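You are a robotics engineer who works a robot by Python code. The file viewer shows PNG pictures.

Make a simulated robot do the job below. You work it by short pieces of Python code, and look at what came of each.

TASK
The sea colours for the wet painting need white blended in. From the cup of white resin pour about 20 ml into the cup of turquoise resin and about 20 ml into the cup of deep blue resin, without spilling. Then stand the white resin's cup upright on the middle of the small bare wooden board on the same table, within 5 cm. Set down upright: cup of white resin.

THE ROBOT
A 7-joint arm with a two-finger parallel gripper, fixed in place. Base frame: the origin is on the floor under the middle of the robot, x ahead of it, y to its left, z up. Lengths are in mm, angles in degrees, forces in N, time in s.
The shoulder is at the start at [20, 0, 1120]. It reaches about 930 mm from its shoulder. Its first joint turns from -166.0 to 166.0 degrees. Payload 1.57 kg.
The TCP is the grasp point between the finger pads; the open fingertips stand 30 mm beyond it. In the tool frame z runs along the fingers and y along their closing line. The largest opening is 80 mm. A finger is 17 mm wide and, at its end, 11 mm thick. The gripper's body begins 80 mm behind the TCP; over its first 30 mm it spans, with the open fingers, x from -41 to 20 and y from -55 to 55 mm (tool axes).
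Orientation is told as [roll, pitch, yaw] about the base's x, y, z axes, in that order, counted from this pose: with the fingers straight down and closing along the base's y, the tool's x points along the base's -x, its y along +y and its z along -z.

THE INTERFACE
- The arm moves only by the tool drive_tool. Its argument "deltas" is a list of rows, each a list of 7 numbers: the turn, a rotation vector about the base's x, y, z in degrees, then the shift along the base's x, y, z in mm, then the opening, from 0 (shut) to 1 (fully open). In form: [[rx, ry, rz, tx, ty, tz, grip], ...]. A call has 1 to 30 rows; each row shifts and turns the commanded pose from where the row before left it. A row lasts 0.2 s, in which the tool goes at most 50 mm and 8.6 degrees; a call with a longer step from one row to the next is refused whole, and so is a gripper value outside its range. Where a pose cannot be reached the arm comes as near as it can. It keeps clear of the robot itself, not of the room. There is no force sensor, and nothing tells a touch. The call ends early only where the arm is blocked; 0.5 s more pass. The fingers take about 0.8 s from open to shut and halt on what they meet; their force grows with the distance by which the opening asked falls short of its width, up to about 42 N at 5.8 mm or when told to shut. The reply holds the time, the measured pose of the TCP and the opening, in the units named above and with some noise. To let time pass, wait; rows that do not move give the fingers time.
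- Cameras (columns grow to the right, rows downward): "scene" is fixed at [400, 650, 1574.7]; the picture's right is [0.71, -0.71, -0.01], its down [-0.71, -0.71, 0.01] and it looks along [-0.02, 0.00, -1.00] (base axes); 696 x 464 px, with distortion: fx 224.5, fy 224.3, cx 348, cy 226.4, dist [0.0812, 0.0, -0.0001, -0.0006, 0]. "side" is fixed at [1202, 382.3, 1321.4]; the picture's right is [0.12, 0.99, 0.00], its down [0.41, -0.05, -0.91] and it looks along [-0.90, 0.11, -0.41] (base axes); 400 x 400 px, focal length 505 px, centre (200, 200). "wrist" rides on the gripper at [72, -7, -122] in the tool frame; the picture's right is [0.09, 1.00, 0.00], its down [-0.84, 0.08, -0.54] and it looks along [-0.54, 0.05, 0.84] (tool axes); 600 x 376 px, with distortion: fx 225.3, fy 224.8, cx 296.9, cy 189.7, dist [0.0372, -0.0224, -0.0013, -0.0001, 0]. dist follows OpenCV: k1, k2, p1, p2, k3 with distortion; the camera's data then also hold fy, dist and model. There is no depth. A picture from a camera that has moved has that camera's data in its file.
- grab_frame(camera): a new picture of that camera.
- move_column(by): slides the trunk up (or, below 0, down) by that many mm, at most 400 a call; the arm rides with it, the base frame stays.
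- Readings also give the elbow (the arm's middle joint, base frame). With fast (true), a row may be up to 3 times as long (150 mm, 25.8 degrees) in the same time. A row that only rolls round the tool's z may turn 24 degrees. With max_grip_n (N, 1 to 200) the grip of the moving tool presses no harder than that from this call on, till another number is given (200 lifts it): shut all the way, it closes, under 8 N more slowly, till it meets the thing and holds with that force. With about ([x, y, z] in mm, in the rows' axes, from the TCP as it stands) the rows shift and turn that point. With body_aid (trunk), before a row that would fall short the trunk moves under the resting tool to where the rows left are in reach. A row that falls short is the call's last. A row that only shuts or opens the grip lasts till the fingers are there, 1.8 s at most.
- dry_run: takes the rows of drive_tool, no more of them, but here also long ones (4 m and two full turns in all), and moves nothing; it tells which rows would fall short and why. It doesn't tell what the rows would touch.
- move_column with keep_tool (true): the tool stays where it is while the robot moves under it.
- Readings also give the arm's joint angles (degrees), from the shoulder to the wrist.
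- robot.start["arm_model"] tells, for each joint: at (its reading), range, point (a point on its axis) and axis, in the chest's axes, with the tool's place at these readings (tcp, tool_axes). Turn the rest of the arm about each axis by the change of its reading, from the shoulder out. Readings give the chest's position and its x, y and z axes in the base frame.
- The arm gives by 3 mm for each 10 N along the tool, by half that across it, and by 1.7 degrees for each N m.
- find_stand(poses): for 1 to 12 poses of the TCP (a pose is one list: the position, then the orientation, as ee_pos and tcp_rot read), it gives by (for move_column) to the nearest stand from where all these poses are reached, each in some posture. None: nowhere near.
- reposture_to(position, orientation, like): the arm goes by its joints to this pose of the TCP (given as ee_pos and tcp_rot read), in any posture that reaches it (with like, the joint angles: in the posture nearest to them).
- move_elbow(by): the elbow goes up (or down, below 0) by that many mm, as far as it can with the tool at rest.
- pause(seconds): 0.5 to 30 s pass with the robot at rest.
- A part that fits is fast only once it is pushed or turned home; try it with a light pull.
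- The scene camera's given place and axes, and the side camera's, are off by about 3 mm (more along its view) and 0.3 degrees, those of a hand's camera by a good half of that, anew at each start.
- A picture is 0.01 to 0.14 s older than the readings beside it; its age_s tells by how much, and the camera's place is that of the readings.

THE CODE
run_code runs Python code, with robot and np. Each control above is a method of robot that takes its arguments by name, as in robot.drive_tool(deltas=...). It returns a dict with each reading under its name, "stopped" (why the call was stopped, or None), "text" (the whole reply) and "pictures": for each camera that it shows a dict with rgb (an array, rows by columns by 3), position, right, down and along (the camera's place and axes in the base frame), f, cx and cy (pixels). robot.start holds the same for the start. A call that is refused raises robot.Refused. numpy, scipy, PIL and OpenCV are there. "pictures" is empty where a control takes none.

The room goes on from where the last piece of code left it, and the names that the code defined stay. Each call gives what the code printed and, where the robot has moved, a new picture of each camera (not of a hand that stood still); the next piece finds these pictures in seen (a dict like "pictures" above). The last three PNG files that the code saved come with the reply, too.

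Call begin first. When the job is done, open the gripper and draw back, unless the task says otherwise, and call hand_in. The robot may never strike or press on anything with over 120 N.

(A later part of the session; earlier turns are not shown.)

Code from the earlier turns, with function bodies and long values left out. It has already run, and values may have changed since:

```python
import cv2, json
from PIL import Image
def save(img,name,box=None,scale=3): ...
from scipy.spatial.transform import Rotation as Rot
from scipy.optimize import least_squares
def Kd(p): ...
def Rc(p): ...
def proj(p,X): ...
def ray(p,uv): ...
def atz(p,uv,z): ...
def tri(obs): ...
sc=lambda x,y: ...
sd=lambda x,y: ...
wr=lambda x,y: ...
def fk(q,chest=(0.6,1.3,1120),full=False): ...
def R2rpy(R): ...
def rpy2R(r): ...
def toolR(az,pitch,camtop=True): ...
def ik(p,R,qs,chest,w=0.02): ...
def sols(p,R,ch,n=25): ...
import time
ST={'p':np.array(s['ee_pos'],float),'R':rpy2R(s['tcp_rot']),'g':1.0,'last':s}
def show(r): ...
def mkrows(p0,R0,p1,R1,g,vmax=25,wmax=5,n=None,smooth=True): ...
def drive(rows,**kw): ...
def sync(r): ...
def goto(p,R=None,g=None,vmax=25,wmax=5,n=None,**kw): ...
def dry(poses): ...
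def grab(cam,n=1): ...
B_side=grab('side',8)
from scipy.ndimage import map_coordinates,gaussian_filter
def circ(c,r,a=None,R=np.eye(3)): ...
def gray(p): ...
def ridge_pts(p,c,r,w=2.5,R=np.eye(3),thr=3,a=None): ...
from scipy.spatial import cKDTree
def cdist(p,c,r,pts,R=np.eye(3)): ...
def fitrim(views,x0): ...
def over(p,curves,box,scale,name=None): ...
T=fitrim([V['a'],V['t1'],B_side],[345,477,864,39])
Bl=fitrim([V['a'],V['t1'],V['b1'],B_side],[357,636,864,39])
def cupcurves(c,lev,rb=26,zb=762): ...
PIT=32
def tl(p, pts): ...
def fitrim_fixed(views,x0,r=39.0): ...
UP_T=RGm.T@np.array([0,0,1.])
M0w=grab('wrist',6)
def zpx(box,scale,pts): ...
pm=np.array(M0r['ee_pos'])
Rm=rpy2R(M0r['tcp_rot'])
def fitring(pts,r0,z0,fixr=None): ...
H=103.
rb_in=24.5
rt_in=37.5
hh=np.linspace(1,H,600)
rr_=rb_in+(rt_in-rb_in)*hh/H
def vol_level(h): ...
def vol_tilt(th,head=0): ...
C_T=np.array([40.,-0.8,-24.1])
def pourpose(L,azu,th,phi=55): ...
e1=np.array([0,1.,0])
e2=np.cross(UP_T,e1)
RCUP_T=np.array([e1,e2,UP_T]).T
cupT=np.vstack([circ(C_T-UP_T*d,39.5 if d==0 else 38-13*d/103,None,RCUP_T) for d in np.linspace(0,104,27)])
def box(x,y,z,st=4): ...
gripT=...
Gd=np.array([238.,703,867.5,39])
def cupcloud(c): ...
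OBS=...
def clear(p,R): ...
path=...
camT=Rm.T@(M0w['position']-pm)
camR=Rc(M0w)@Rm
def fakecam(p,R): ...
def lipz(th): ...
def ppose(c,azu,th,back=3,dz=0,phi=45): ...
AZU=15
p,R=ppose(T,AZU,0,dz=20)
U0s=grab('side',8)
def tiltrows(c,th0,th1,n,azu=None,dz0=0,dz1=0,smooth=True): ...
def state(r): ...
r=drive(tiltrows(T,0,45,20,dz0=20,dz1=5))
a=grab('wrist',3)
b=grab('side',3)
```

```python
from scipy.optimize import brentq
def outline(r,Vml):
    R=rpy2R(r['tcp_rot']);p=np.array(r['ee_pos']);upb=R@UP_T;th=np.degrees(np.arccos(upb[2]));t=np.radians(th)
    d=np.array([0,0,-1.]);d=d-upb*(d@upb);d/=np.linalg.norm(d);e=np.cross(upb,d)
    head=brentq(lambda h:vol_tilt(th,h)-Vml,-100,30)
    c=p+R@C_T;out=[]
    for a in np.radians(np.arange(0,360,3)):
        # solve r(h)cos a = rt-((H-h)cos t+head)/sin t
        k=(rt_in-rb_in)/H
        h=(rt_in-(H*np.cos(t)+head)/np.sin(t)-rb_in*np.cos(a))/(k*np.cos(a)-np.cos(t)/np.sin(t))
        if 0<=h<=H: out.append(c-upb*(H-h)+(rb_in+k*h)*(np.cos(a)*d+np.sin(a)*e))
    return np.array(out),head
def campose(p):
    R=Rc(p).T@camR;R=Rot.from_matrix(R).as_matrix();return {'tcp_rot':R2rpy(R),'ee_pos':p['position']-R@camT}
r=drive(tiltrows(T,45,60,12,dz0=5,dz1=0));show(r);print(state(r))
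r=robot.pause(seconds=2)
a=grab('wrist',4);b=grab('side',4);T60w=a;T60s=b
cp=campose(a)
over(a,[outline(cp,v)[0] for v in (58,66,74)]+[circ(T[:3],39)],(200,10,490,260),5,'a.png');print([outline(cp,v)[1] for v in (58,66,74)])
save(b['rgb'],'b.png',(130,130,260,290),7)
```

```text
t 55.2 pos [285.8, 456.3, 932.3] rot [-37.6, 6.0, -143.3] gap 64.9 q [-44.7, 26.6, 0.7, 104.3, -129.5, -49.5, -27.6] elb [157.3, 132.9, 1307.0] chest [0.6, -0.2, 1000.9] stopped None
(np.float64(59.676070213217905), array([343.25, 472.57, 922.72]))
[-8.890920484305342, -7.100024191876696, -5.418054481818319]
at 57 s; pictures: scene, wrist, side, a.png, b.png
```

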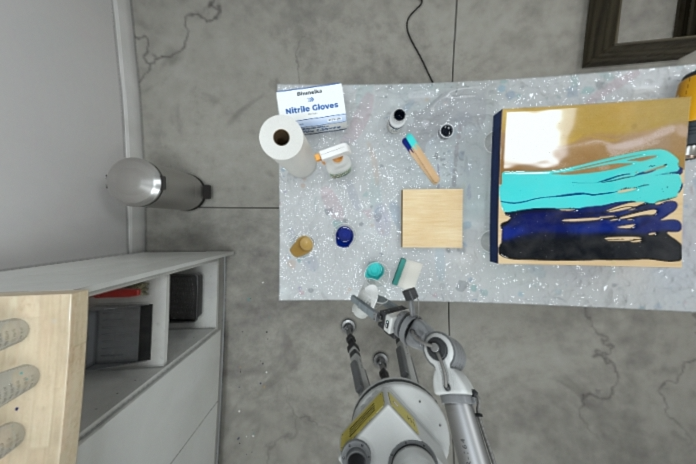

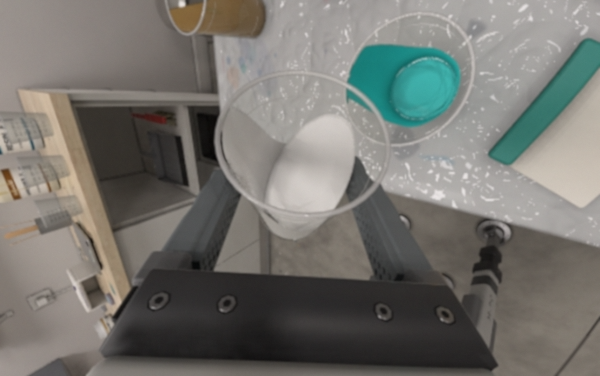

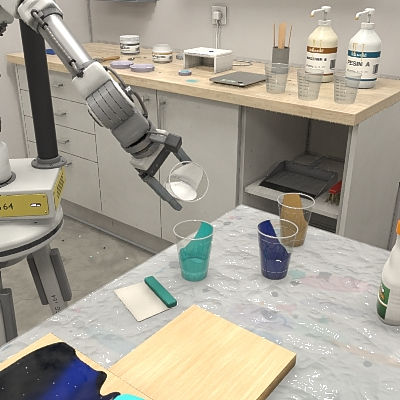

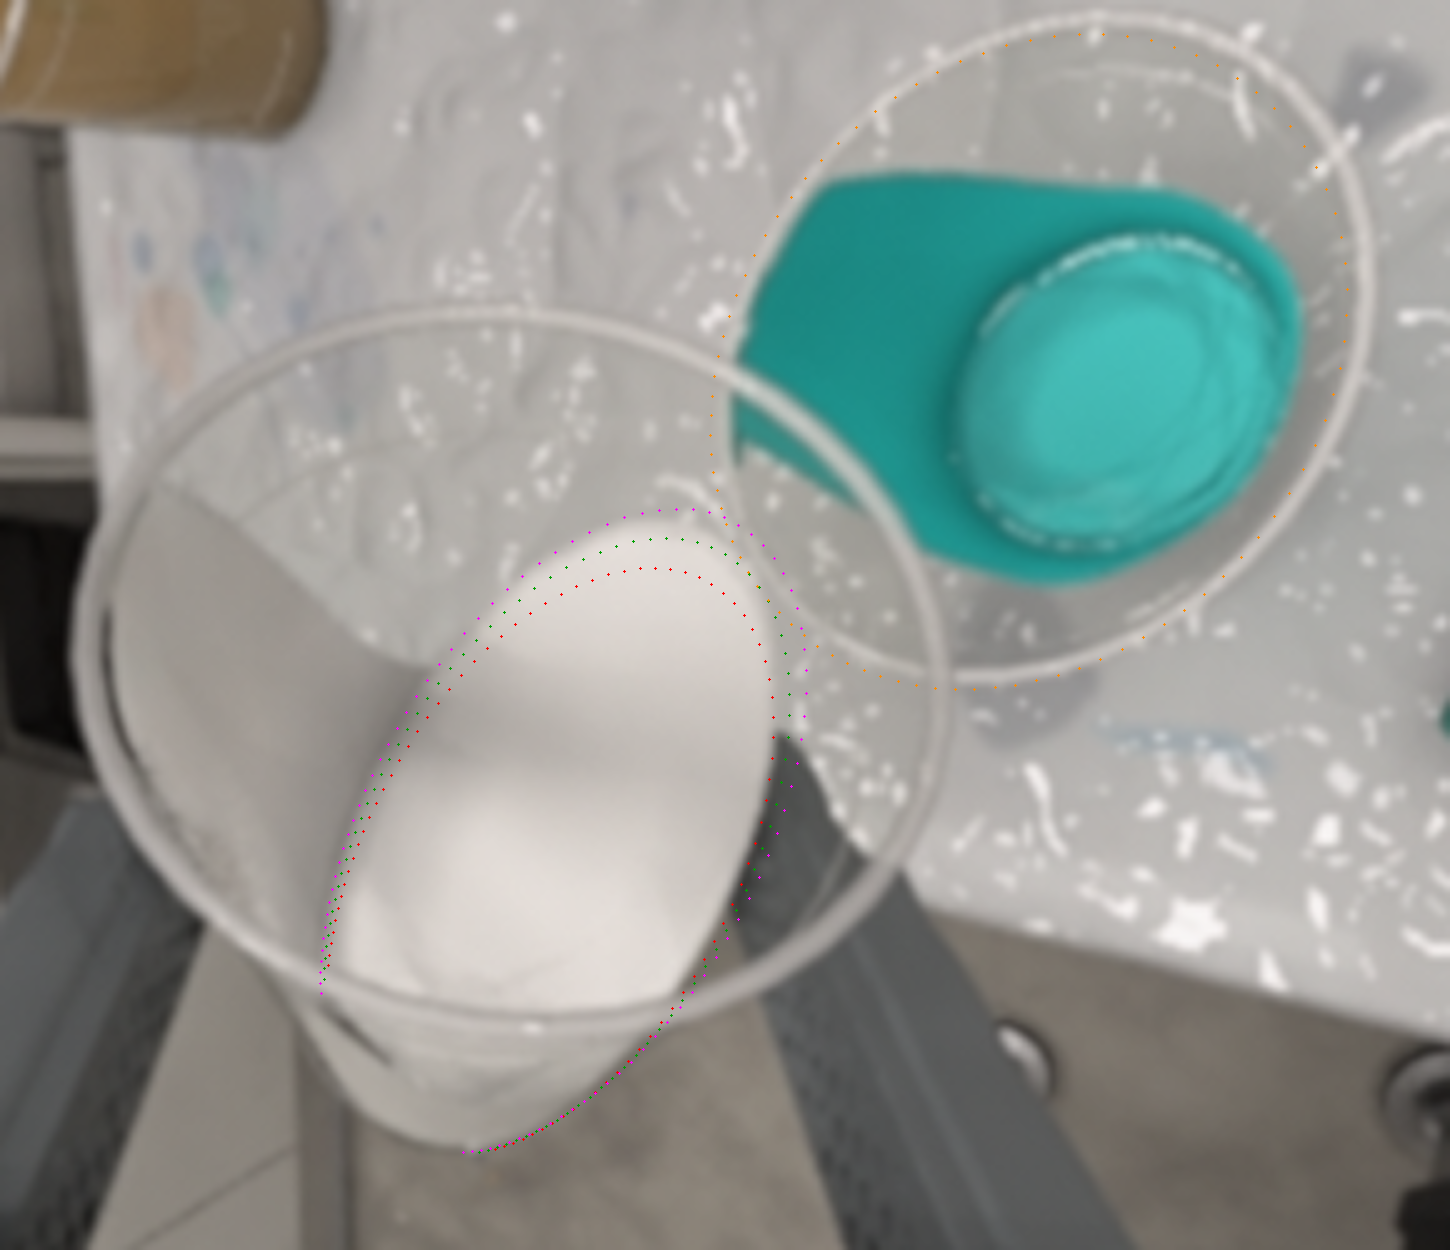

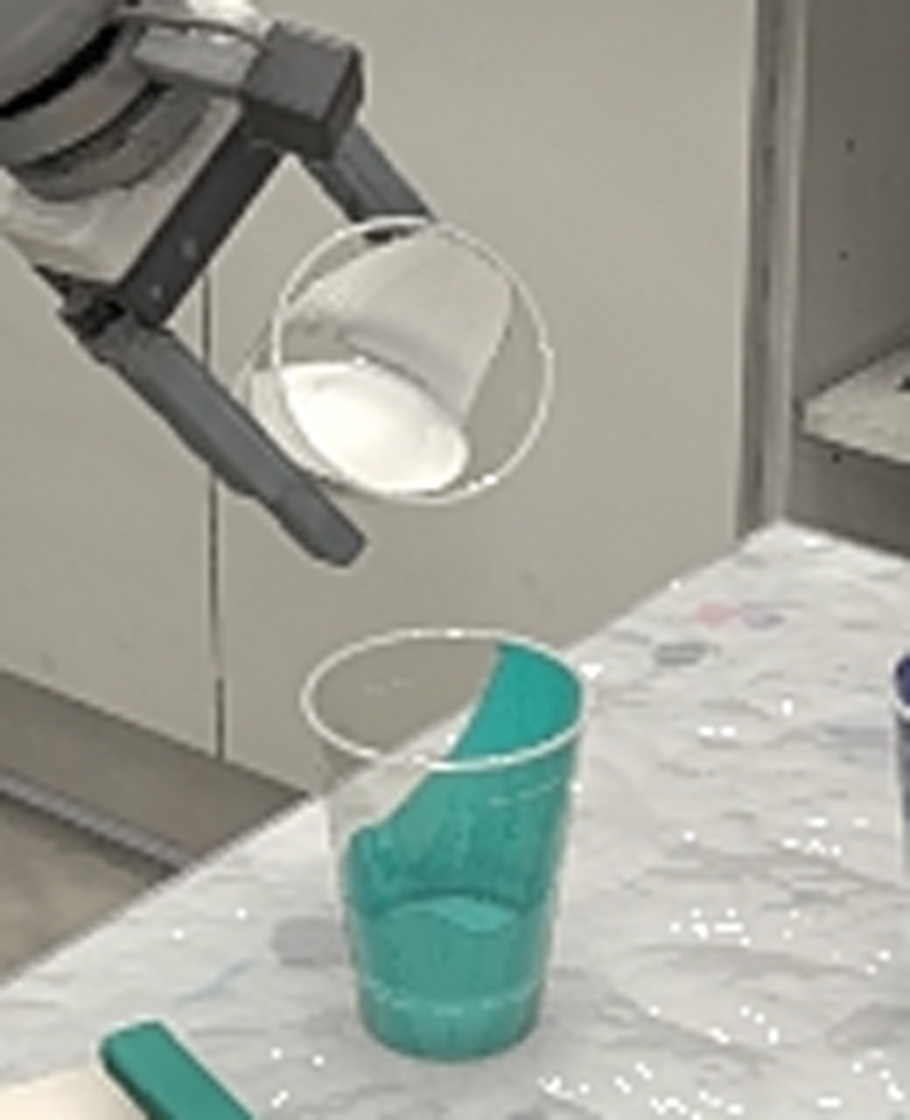

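```python
def pour(c,th,hold,th_rest=60,nin=8,nout=5,cams=('wrist','side')):
    r=drive(tiltrows(c,th_rest,th,nin));t0=r['clock'];log=[];print('at',state(r),t0)
    ts=time.time();k=0
    while True:
        rr=robot.pause(seconds=0.5)
        fr={cam:robot.grab_frame(camera=cam)['pictures'][cam] for cam in cams}
        log.append((rr['clock']-t0,fr,state(rr)[0]))
        if rr['clock']-t0>=hold-0.8: break
    r=drive(tiltrows(c,th,th_rest,nout));print('back',state(r),r['clock']-t0)
    return log
def sheet(log,name,wb=(290,10,490,210),sb=(150,170,240,290),maxn=6):
    idx=np.unique(np.linspace(0,len(log)-1,min(maxn,len(log))).round().astype(int));cols=[]
    for i in idx:
        t,fr,th=log[i]
        a=cv2.resize(fr['wrist']['rgb'][wb[1]:wb[3],wb[0]:wb[2]],(360,360),interpolation=cv2.INTER_CUBIC)
        b=cv2.resize(fr['side']['rgb'][sb[1]:sb[3],sb[0]:sb[2]],(360,480),interpolation=cv2.INTER_CUBIC)
        c=np.vstack([a,b]).copy();cv2.putText(c,'%.1fs %.1f'%(t,th),(5,20),0,.7,(255,0,0),2);cols.append(c)
    Image.fromarray(np.hstack(cols)).save(name);return 
L1=pour(T,68.5,4.0)
r=robot.pause(seconds=3)
a=grab('wrist',4);b=grab('side',4);T1w=a;T1s=b
sheet(L1,'c.png')
cp=campose(a)
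over(a,[outline(cp,v)[0] for v in (50,58,66)]+[circ(T[:3],39)],(200,10,490,260),5,'a.png')
save(b['rgb'],'b.png',(130,130,260,290),7)
```

```text
at (np.float64(68.27175089921624), array([343.87, 473.65, 908.21])) 59.3
back (np.float64(59.82498136762763), array([344.3 , 471.55, 922.37])) 5.299999999999997
at 68 s; pictures: scene, wrist, side, c.png, a.png, b.png
```

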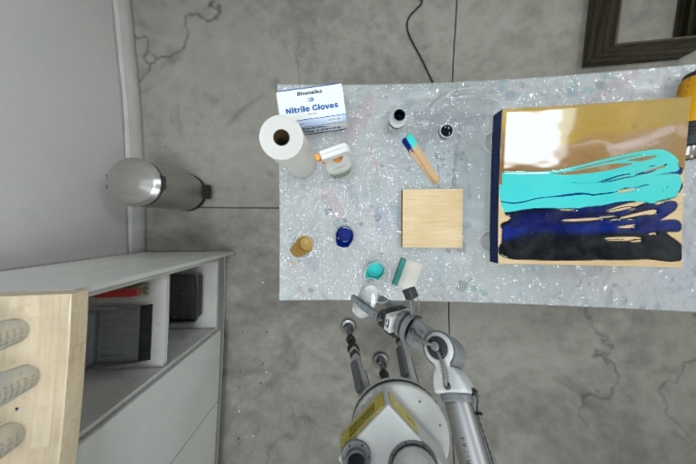

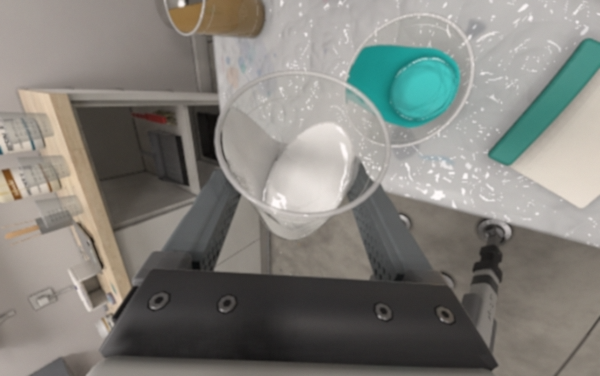

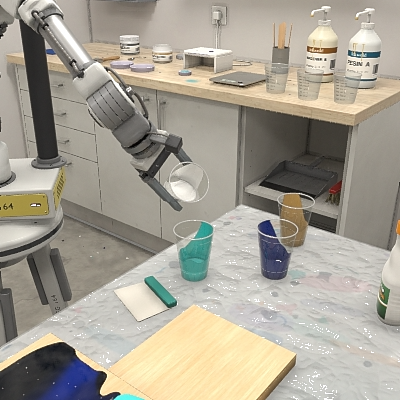

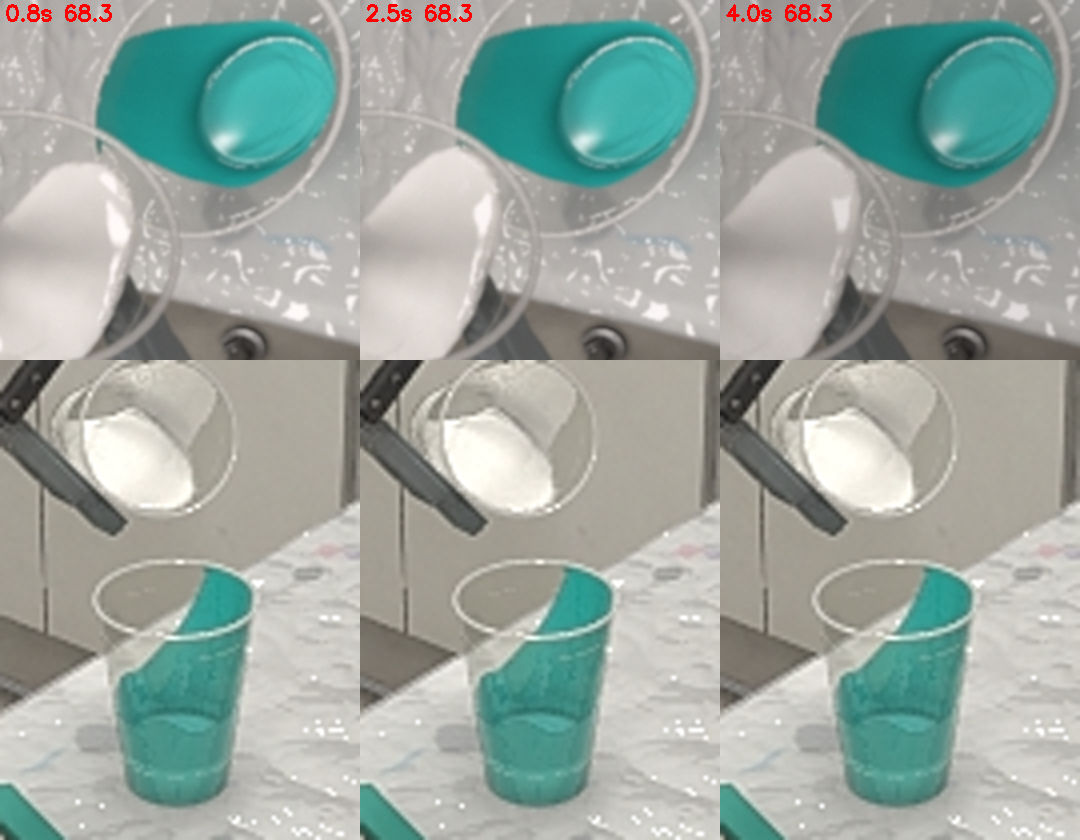

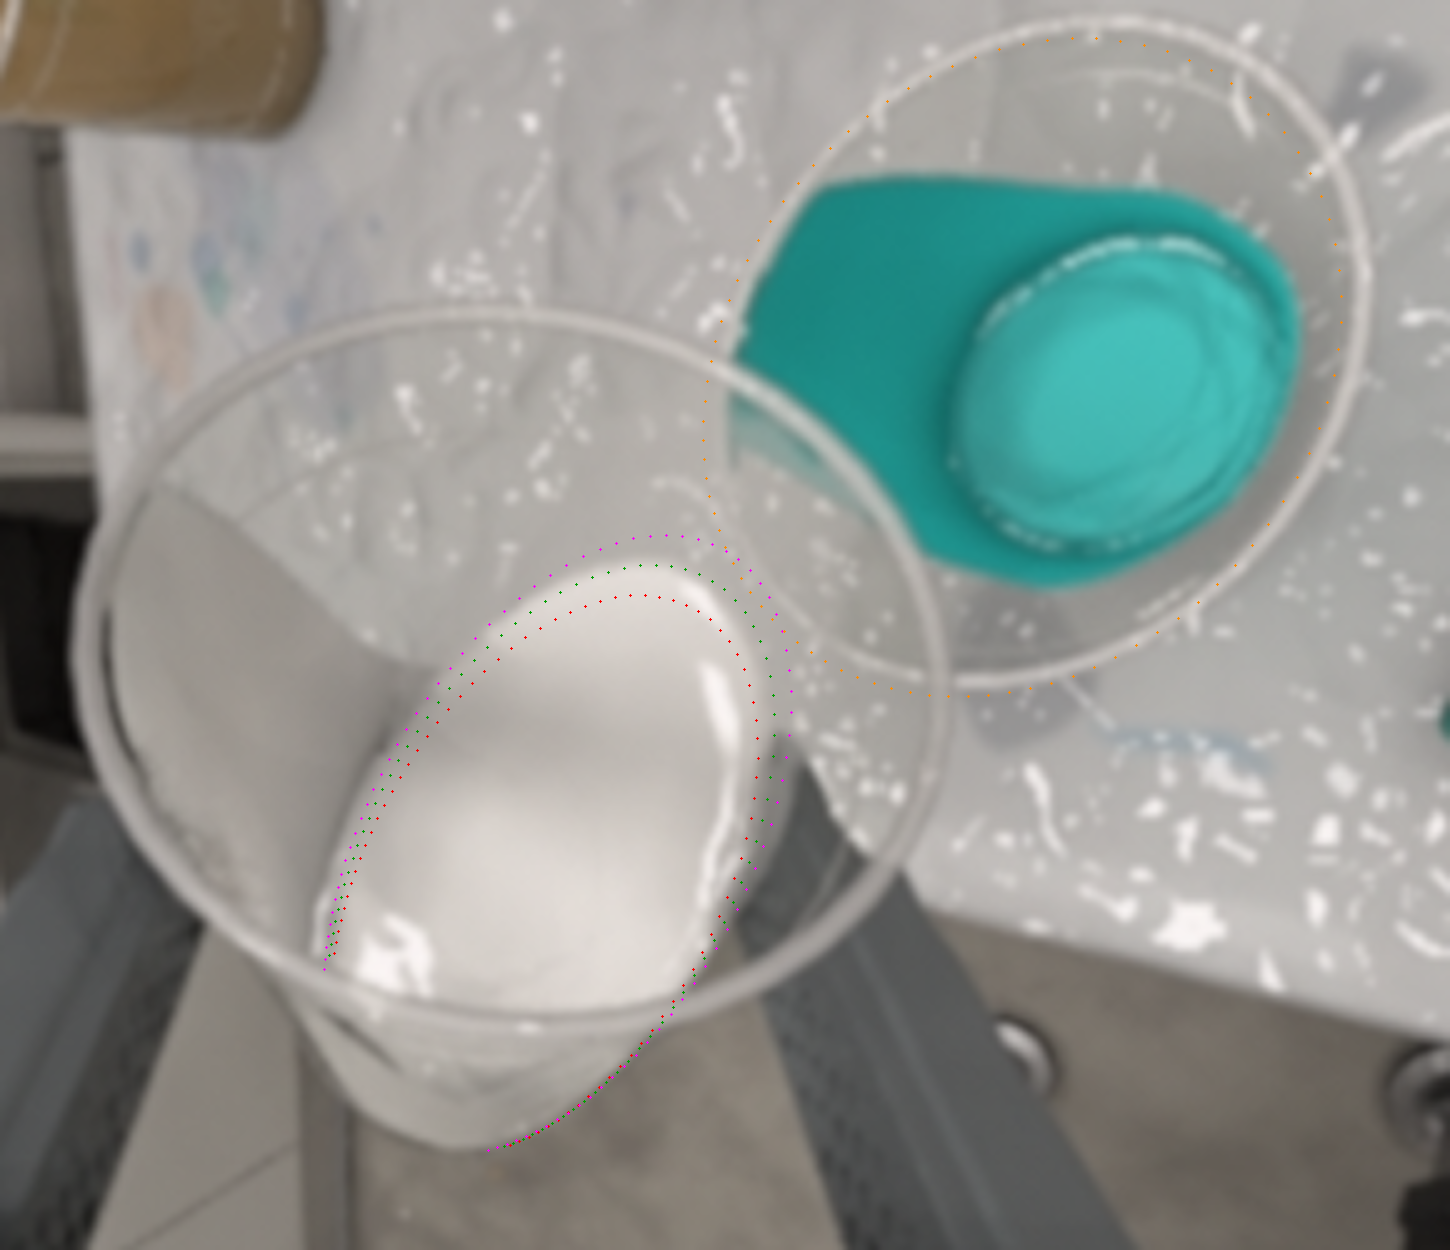

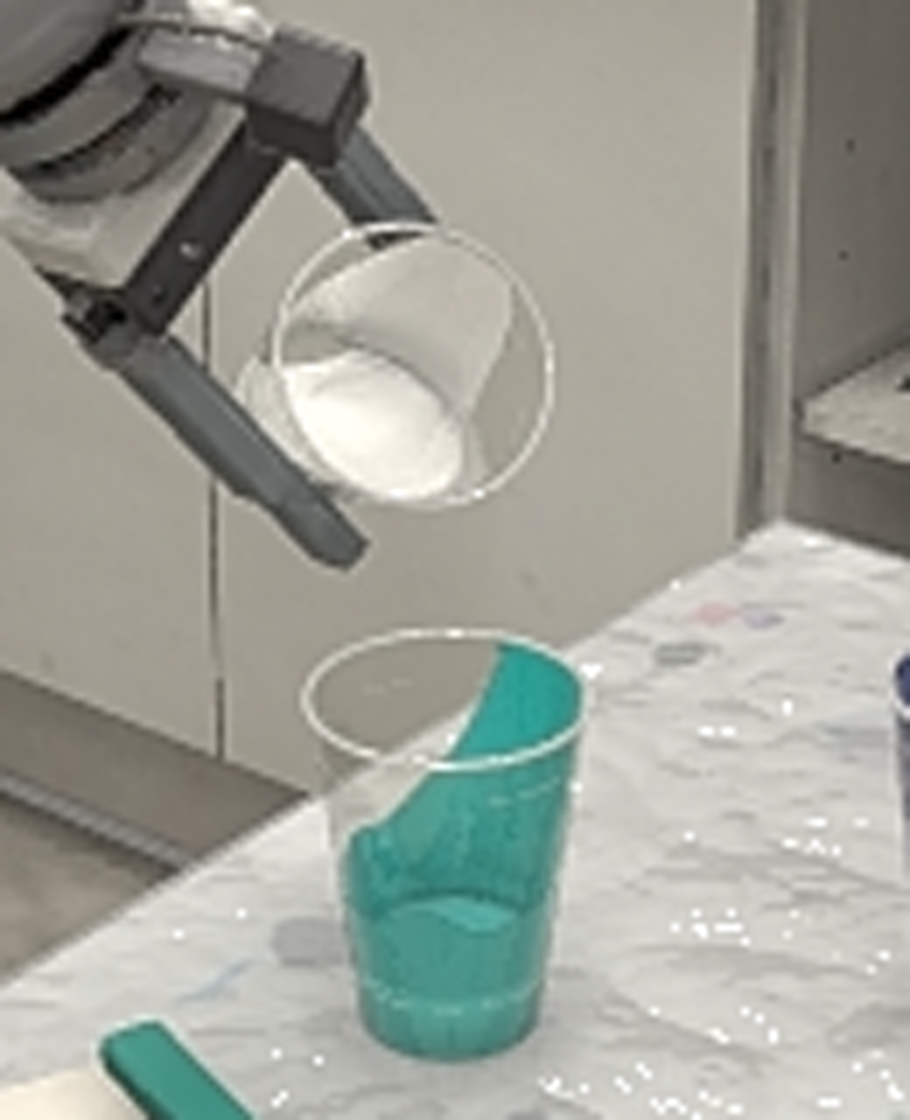

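```python
r=robot.pause(seconds=6)
a=grab('wrist',4);T1w2=a;cp=campose(a)
i1=over(a,[outline(cp,v)[0] for v in (50,58,66)],(240,80,400,240),5)
L2=pour(T,71.2,4.5)
r=robot.pause(seconds=3)
a=grab('wrist',4);b=grab('side',4);T2w=a;T2s=b
sheet(L2,'c.png')
cp=campose(a)
i2=over(a,[outline(cp,v)[0] for v in (50,58,66)],(240,80,400,240),5)
Image.fromarray(np.hstack([i1,i2])).save('a.png');save(b['rgb'],'b.png',(130,130,260,290),7)
def sv(im,name): Image.fromarray(im).save(name)
```

```text
at (np.float64(71.27929649362547), array([344.37, 472.33, 903.42])) 75.9
back (np.float64(59.805856827519804), array([343.63, 471.94, 922.39])) 6.599999999999994
at 90 s; pictures: scene, wrist, side, c.png, a.png, b.png
```

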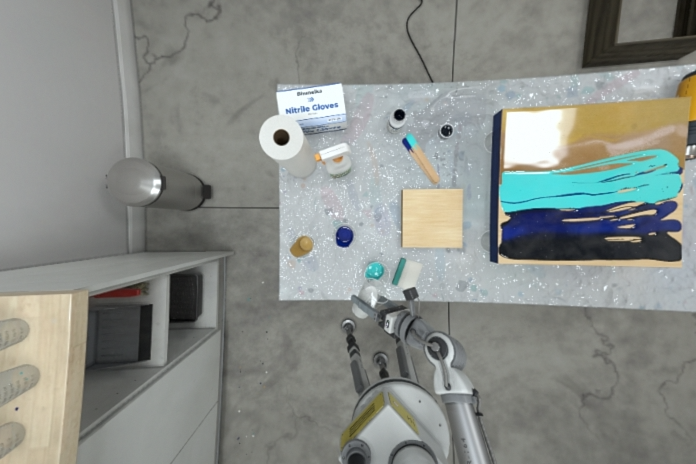

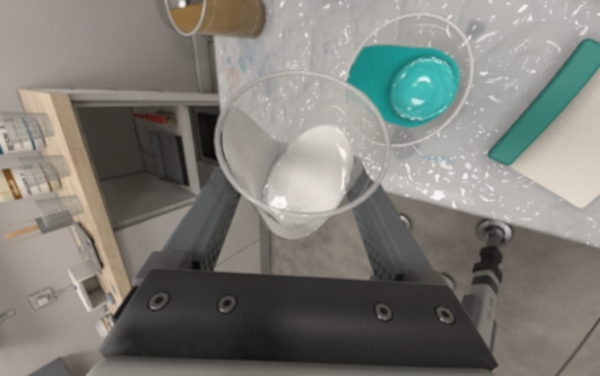

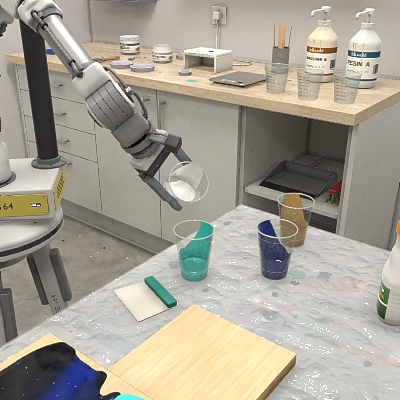

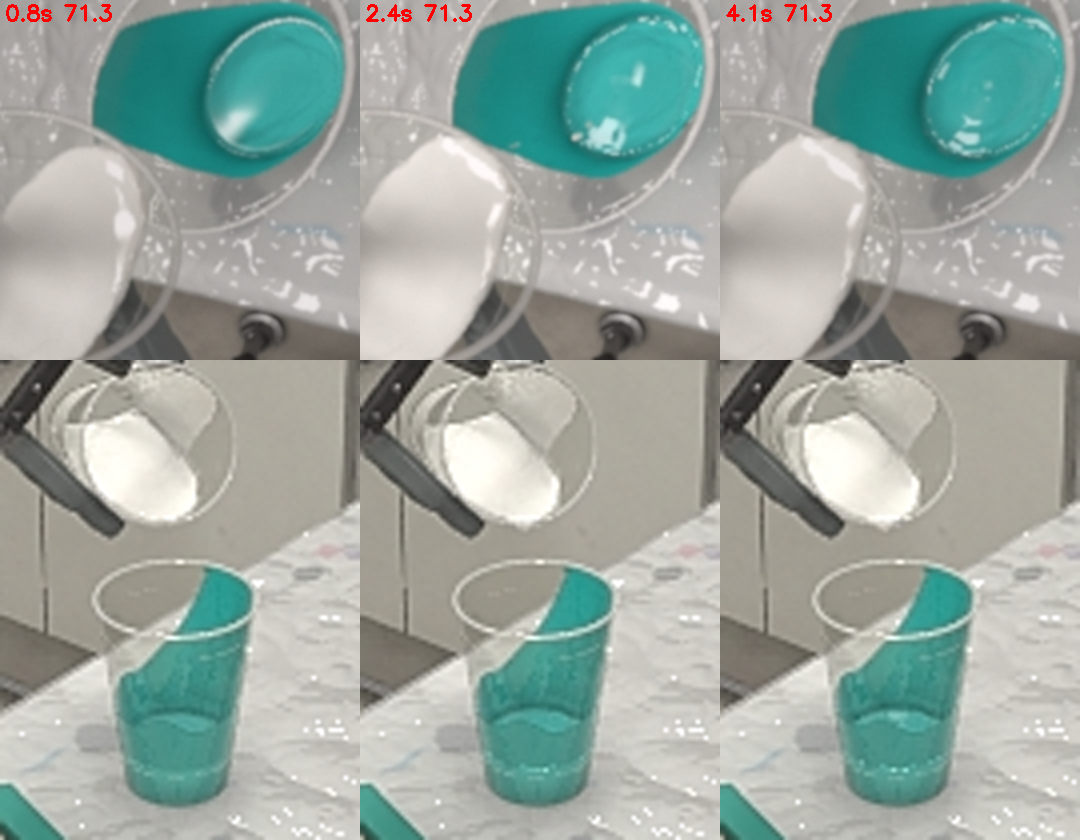

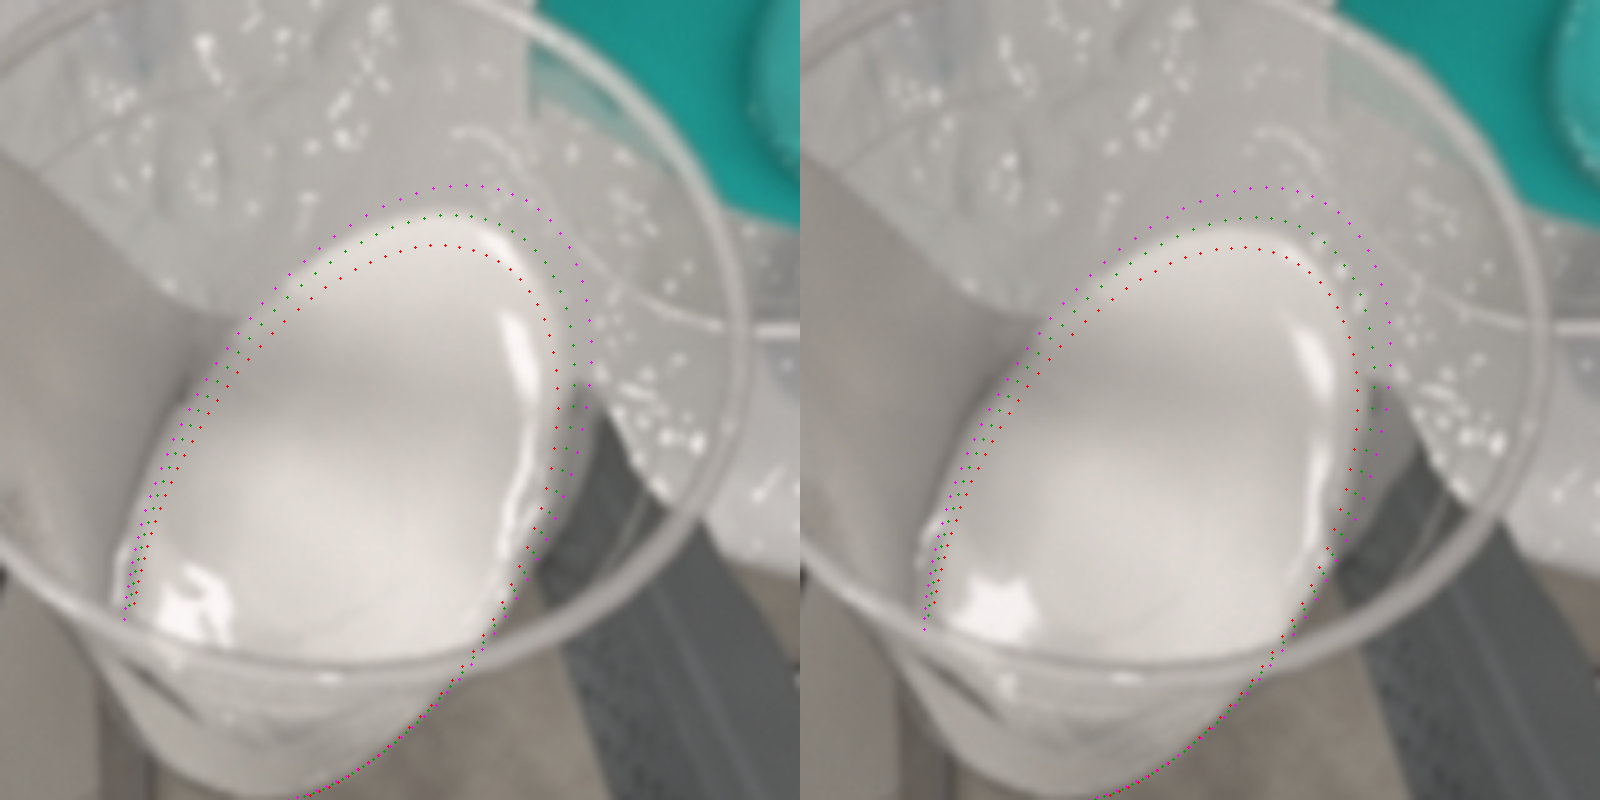

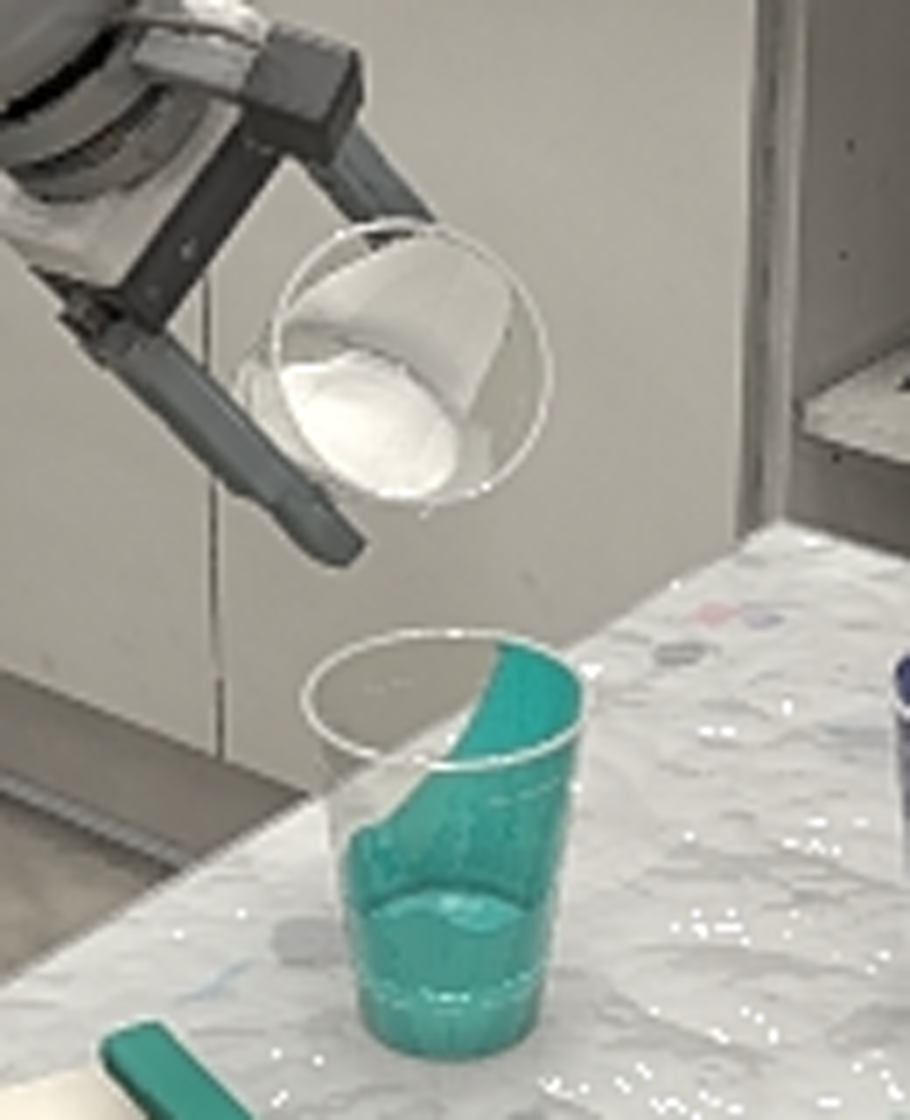

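```python
ZB=764.3
def rin(z): return rb_in+(rt_in-rb_in)*(z-ZB)/H
def dvol(z0,z1):
    z=np.linspace(z0,z1,50);return np.mean(np.pi*rin(z)**2)*(z1-z0)/1000
def wallprof(p,c,angs,zs,ch=None):
    G=p.get('avg',p['rgb']).astype(float);G=G.mean(2) if ch is None else G[...,ch]
    out=[]
    for z in zs:
        uv=proj(p,circ([c[0],c[1],z],rin(z),np.array(angs,float)))
        out.append(map_coordinates(G,uv.T[::-1],order=3))
    return np.array(out)
import matplotlib;matplotlib.use('Agg');import matplotlib.pyplot as plt
zs=np.arange(775,815,.25)
def rimfit(p,c):
    x=np.array(c[:3],float)
    for w in (6,4,2.5,1.5):
        P=ridge_pts(p,x,39,w)
        x=least_squares(lambda x:cdist(p,x,39,P),x,loss='cauchy',f_scale=.4).x
    return x
fig,ax=plt.subplots(2,2,figsize=(14,9));ax=ax.ravel()
for nm,p in (('T60',T60s),('T1',T1s),('T2',T2s)):
    c=T[:3]+[0,-1,0]
    pr=wallprof(p,c,np.arange(140,211,5),zs).mean(1);ax[0].plot(zs,pr,label=nm)
for nm,p in (('T60',T60w),('T1',T1w),('T1b',T1w2),('T2',T2w)):
    c=rimfit(p,T);print(nm,c)
    dz=c[2]-867.5
    pp_=dict(p);pp_['position']=p['position']-[0,0,dz]
    for k,an in enumerate((np.arange(120,190,5),np.arange(190,250,5),np.arange(50,120,5))):
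        ax[k+1].plot(zs,wallprof(pp_,c,an,zs).mean(1),label=nm)
for a_ in ax:a_.legend();a_.grid()
plt.tight_layout();plt.savefig('plot.png');plt.close()
sv(np.hstack([over(p,[],(165,235,225,290),10) for p in (T60s,T2s)]),'a.png')
sv(np.hstack([over(p,[],(375,40,475,135),7) for p in (T60w,T2w)]),'b.png')
```

```text
Traceback (most recent call last):
  File "code23", line 13, in <module>
    import matplotlib;matplotlib.use('Agg');import matplotlib.pyplot as plt
    ^^^^^^^^^^^^^^^^^
ModuleNotFoundError: No module named 'matplotlib'
at 90 s; pictures: none, as the robot has not moved
```

```python
zs=np.arange(775,815,.25)
def rimfit(p,c):
    x=np.array(c[:3],float)
    for w in (6,4,2.5,1.5):
        P=ridge_pts(p,x,39,w)
        x=least_squares(lambda x:cdist(p,x,39,P),x,loss='cauchy',f_scale=.4).x
    return x
COL=[(255,0,0),(0,150,0),(0,0,255),(255,0,255),(255,140,0),(0,0,0),(0,180,180)]
def plot(curves,x,W=700,Hh=420):
    im=np.full((Hh,W,3),255,np.uint8);lo=min(c.min() for _,c in curves);hi=max(c.max() for _,c in curves)
    X=(x-x[0])/(x[-1]-x[0])*(W-1)
    for z in range(int(np.ceil(x[0])),int(x[-1])+1):
        xx=int((z-x[0])/(x[-1]-x[0])*(W-1));cv2.line(im,(xx,0),(xx,Hh),(170,)*3 if z%5==0 else (235,)*3,1)
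        if z%5==0:cv2.putText(im,str(z),(xx+2,Hh-4),0,.45,(0,0,0),1)
    for k,(n,c) in enumerate(curves):
        cv2.polylines(im,[np.c_[X,Hh-20-(c-lo)/(hi-lo)*(Hh-30)].astype(np.int32)],False,COL[k%7],1,cv2.LINE_AA);cv2.putText(im,n,(W-70,20+18*k),0,.5,COL[k%7],1)
    return im
def wprofs(p,c0,angsets,ch=None):
    c=rimfit(p,c0);dz=c[2]-867.5
    pp_=dict(p);pp_['position']=p['position']-[0,0,dz]
    return [wallprof(pp_,c,an,zs,ch).mean(1) for an in angsets]
ANG=(np.arange(120,190,3),np.arange(190,250,3),np.arange(50,120,3))
def levelplots(sides,wrists,c,name,ch=None):
    P=[plot([(n,wallprof(p,c[:3]+[0,-1,0],np.arange(140,211,3),zs,ch).mean(1)) for n,p in sides],zs)]
    ww=[(n,wprofs(p,c,ANG,ch)) for n,p in wrists]
    for k in range(3):P.append(plot([(n,w[k]) for n,w in ww],zs))
    Image.fromarray(np.vstack([np.hstack(P[:2]),np.hstack(P[2:])])).save(name)
levelplots([('T60',T60s),('T1',T1s),('T2',T2s)],[('T60',T60w),('T1',T1w),('T2',T2w)],T,'c.png')
Image.fromarray(np.hstack([over(p,[],(165,235,225,290),10) for p in (T60s,T2s)])).save('a.png')
Image.fromarray(np.hstack([over(p,[],(375,40,475,135),7) for p in (T60w,T2w)])).save('b.png')
```

```text
at 90 s; pictures: c.png, a.png, b.png
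```

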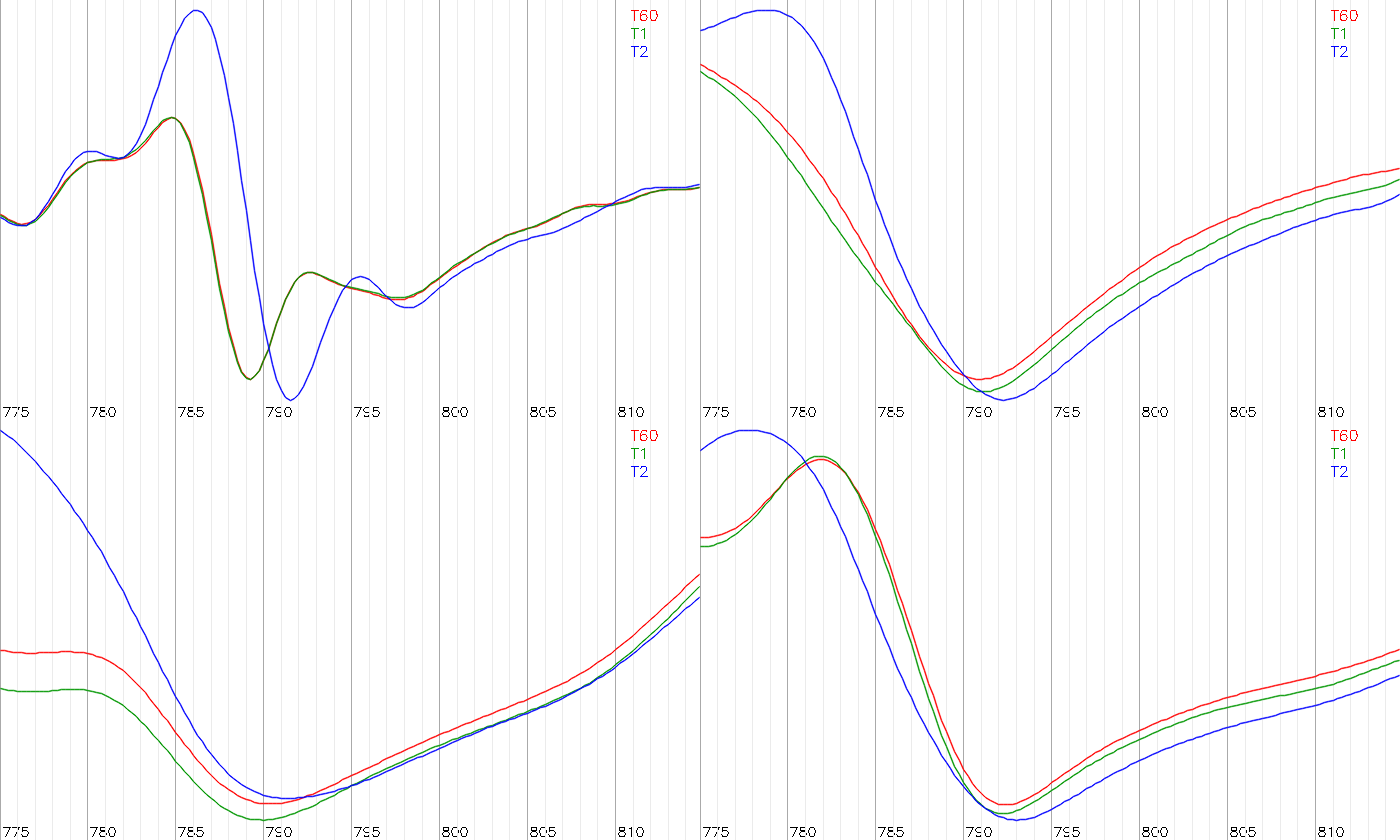

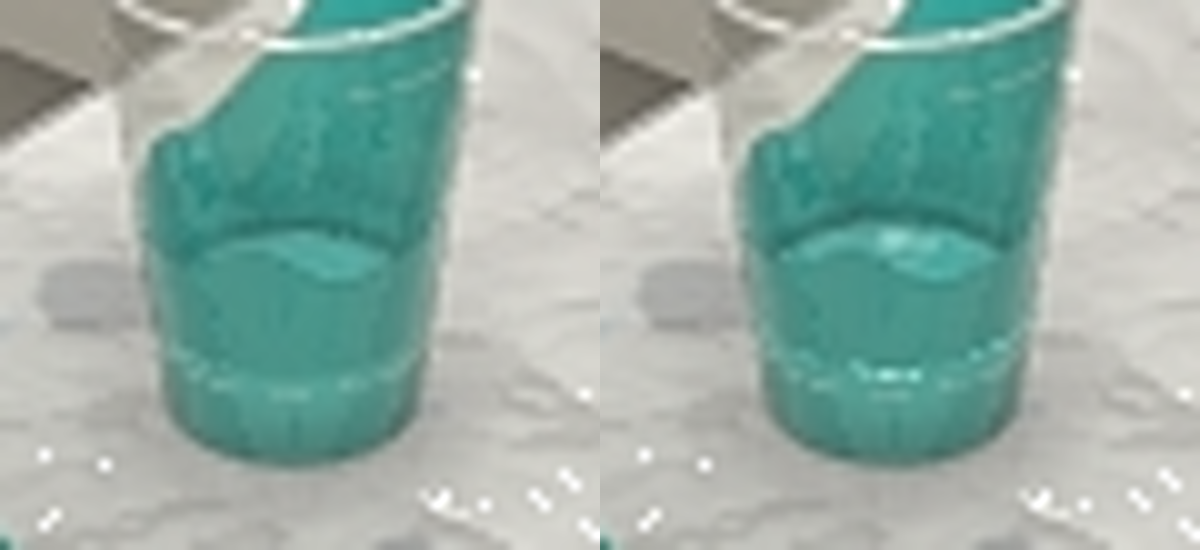

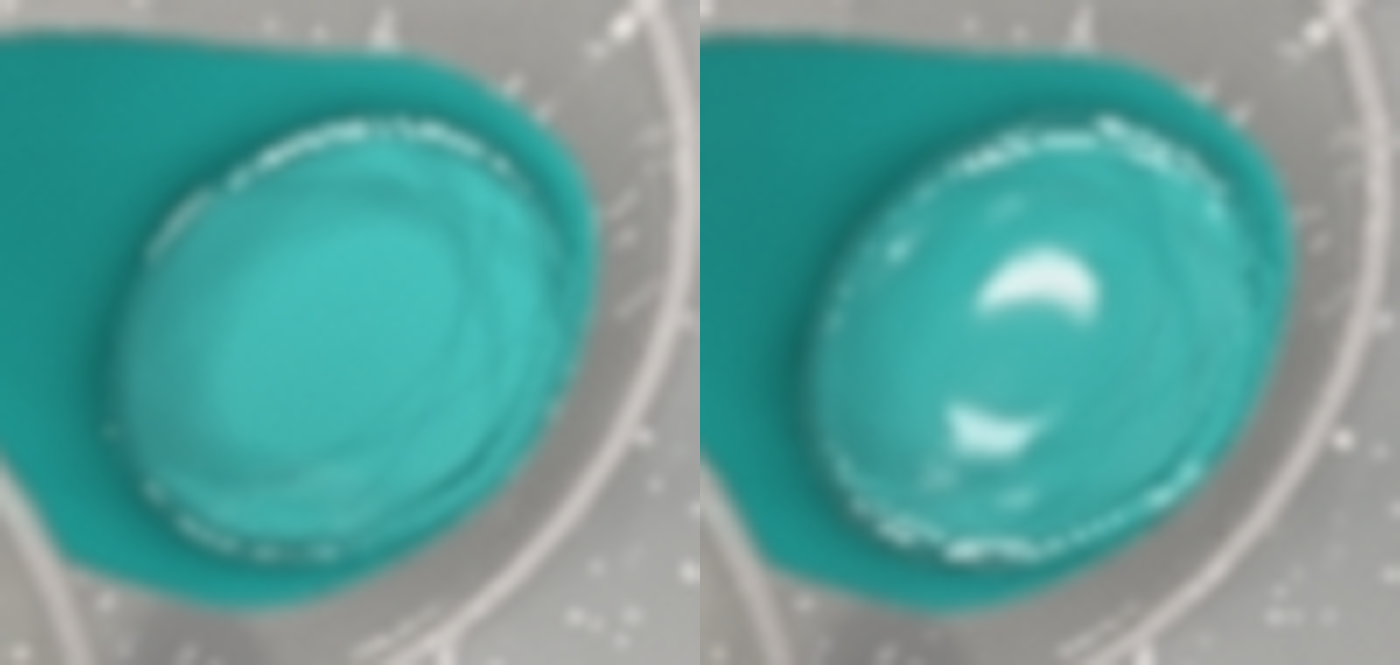

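```python
def edge_side(p,c,lo=783,hi=803,angs=np.arange(140,211,3),ch=None):
    pr=wallprof(p,c[:3]+[0,-1,0],angs,zs,ch).mean(1);d=np.gradient(pr);m=(zs>=lo)&(zs<=hi)
    i=np.where(m)[0][np.argmin(d[m])];w=np.clip(-d[i-8:i+9],0,None)**2
    return float((zs[i-8:i+9]*w).sum()/w.sum())
ZT0=edge_side(T60s,T);print(ZT0,edge_side(T1s,T),edge_side(T2s,T),edge_side(U0s,T),edge_side(B_side,T))
print([round(edge_side(fr['side'],T),2) for t,fr,th in L1+L2])
def pour2(c,th,hold,gauge,stop,th_rest=60,nin=8,nout=4):
    r=drive(tiltrows(c,th_rest,th,nin));t0=r['clock'];log=[];print('at',state(r),t0)
    while True:
        rr=robot.pause(seconds=0.5)
        fr={'side':robot.grab_frame(camera='side')['pictures']['side']}
        try: g=gauge(fr['side'])
        except Exception as e: print(e);g=1e9
        done=g>=stop or rr['clock']-t0>=hold-0.8
        if not done: fr['wrist']=robot.grab_frame(camera='wrist')['pictures']['wrist']
        else: fr['wrist']=log[-1][1]['wrist'] if log else fr['side']
        log.append((rr['clock']-t0,fr,state(rr)[0]));print('  t %.1f gauge %.2f'%(rr['clock']-t0,g))
        if done: break
    r=drive(tiltrows(c,th,th_rest,nout));print('back',state(r),r['clock']-t0)
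    return log
r=robot.pause(seconds=3);b=grab('side',4);print('now',edge_side(b,T),dvol(ZT0,edge_side(b,T)))
L3=pour2(T,73.5,7.0,lambda p:dvol(ZT0,edge_side(p,T)),13.)
r=robot.pause(seconds=5)
a=grab('wrist',4);b=grab('side',6);T3w=a;T3s=b
print('poured',edge_side(b,T),dvol(ZT0,edge_side(b,T)))
sheet(L3,'c.png')
cp=campose(a)
over(a,[outline(cp,v)[0] for v in (42,50,58)],(200,10,490,260),5,'a.png')
levelplots([('T60',T60s),('T2',T2s),('T3',T3s)],[('T60',T60w),('T2',T2w),('T3',T3w)],T,'b.png')
```

```text
787.1602368738683 787.099789922007 788.9791582210721 787.4743912124982 787.9828364456454
[786.69, 786.81, 786.7, 786.89, 788.98, 788.61]
now 789.0454449635918 4.480343887616932
at (np.float64(73.30204156322165), array([341.87, 472.47, 898.03])) 102.2
  t 0.8 gauge 4.92
  t 3.4 gauge 7.59
  t 6.0 gauge 7.58
  t 8.6 gauge 7.59
back (np.float64(59.87991641940342), array([342.44, 471.35, 922.12])) 11.399999999999991
poured 790.642051412435 8.335670084755444
at 124 s; pictures: scene, wrist, side, c.png, a.png, b.png
```

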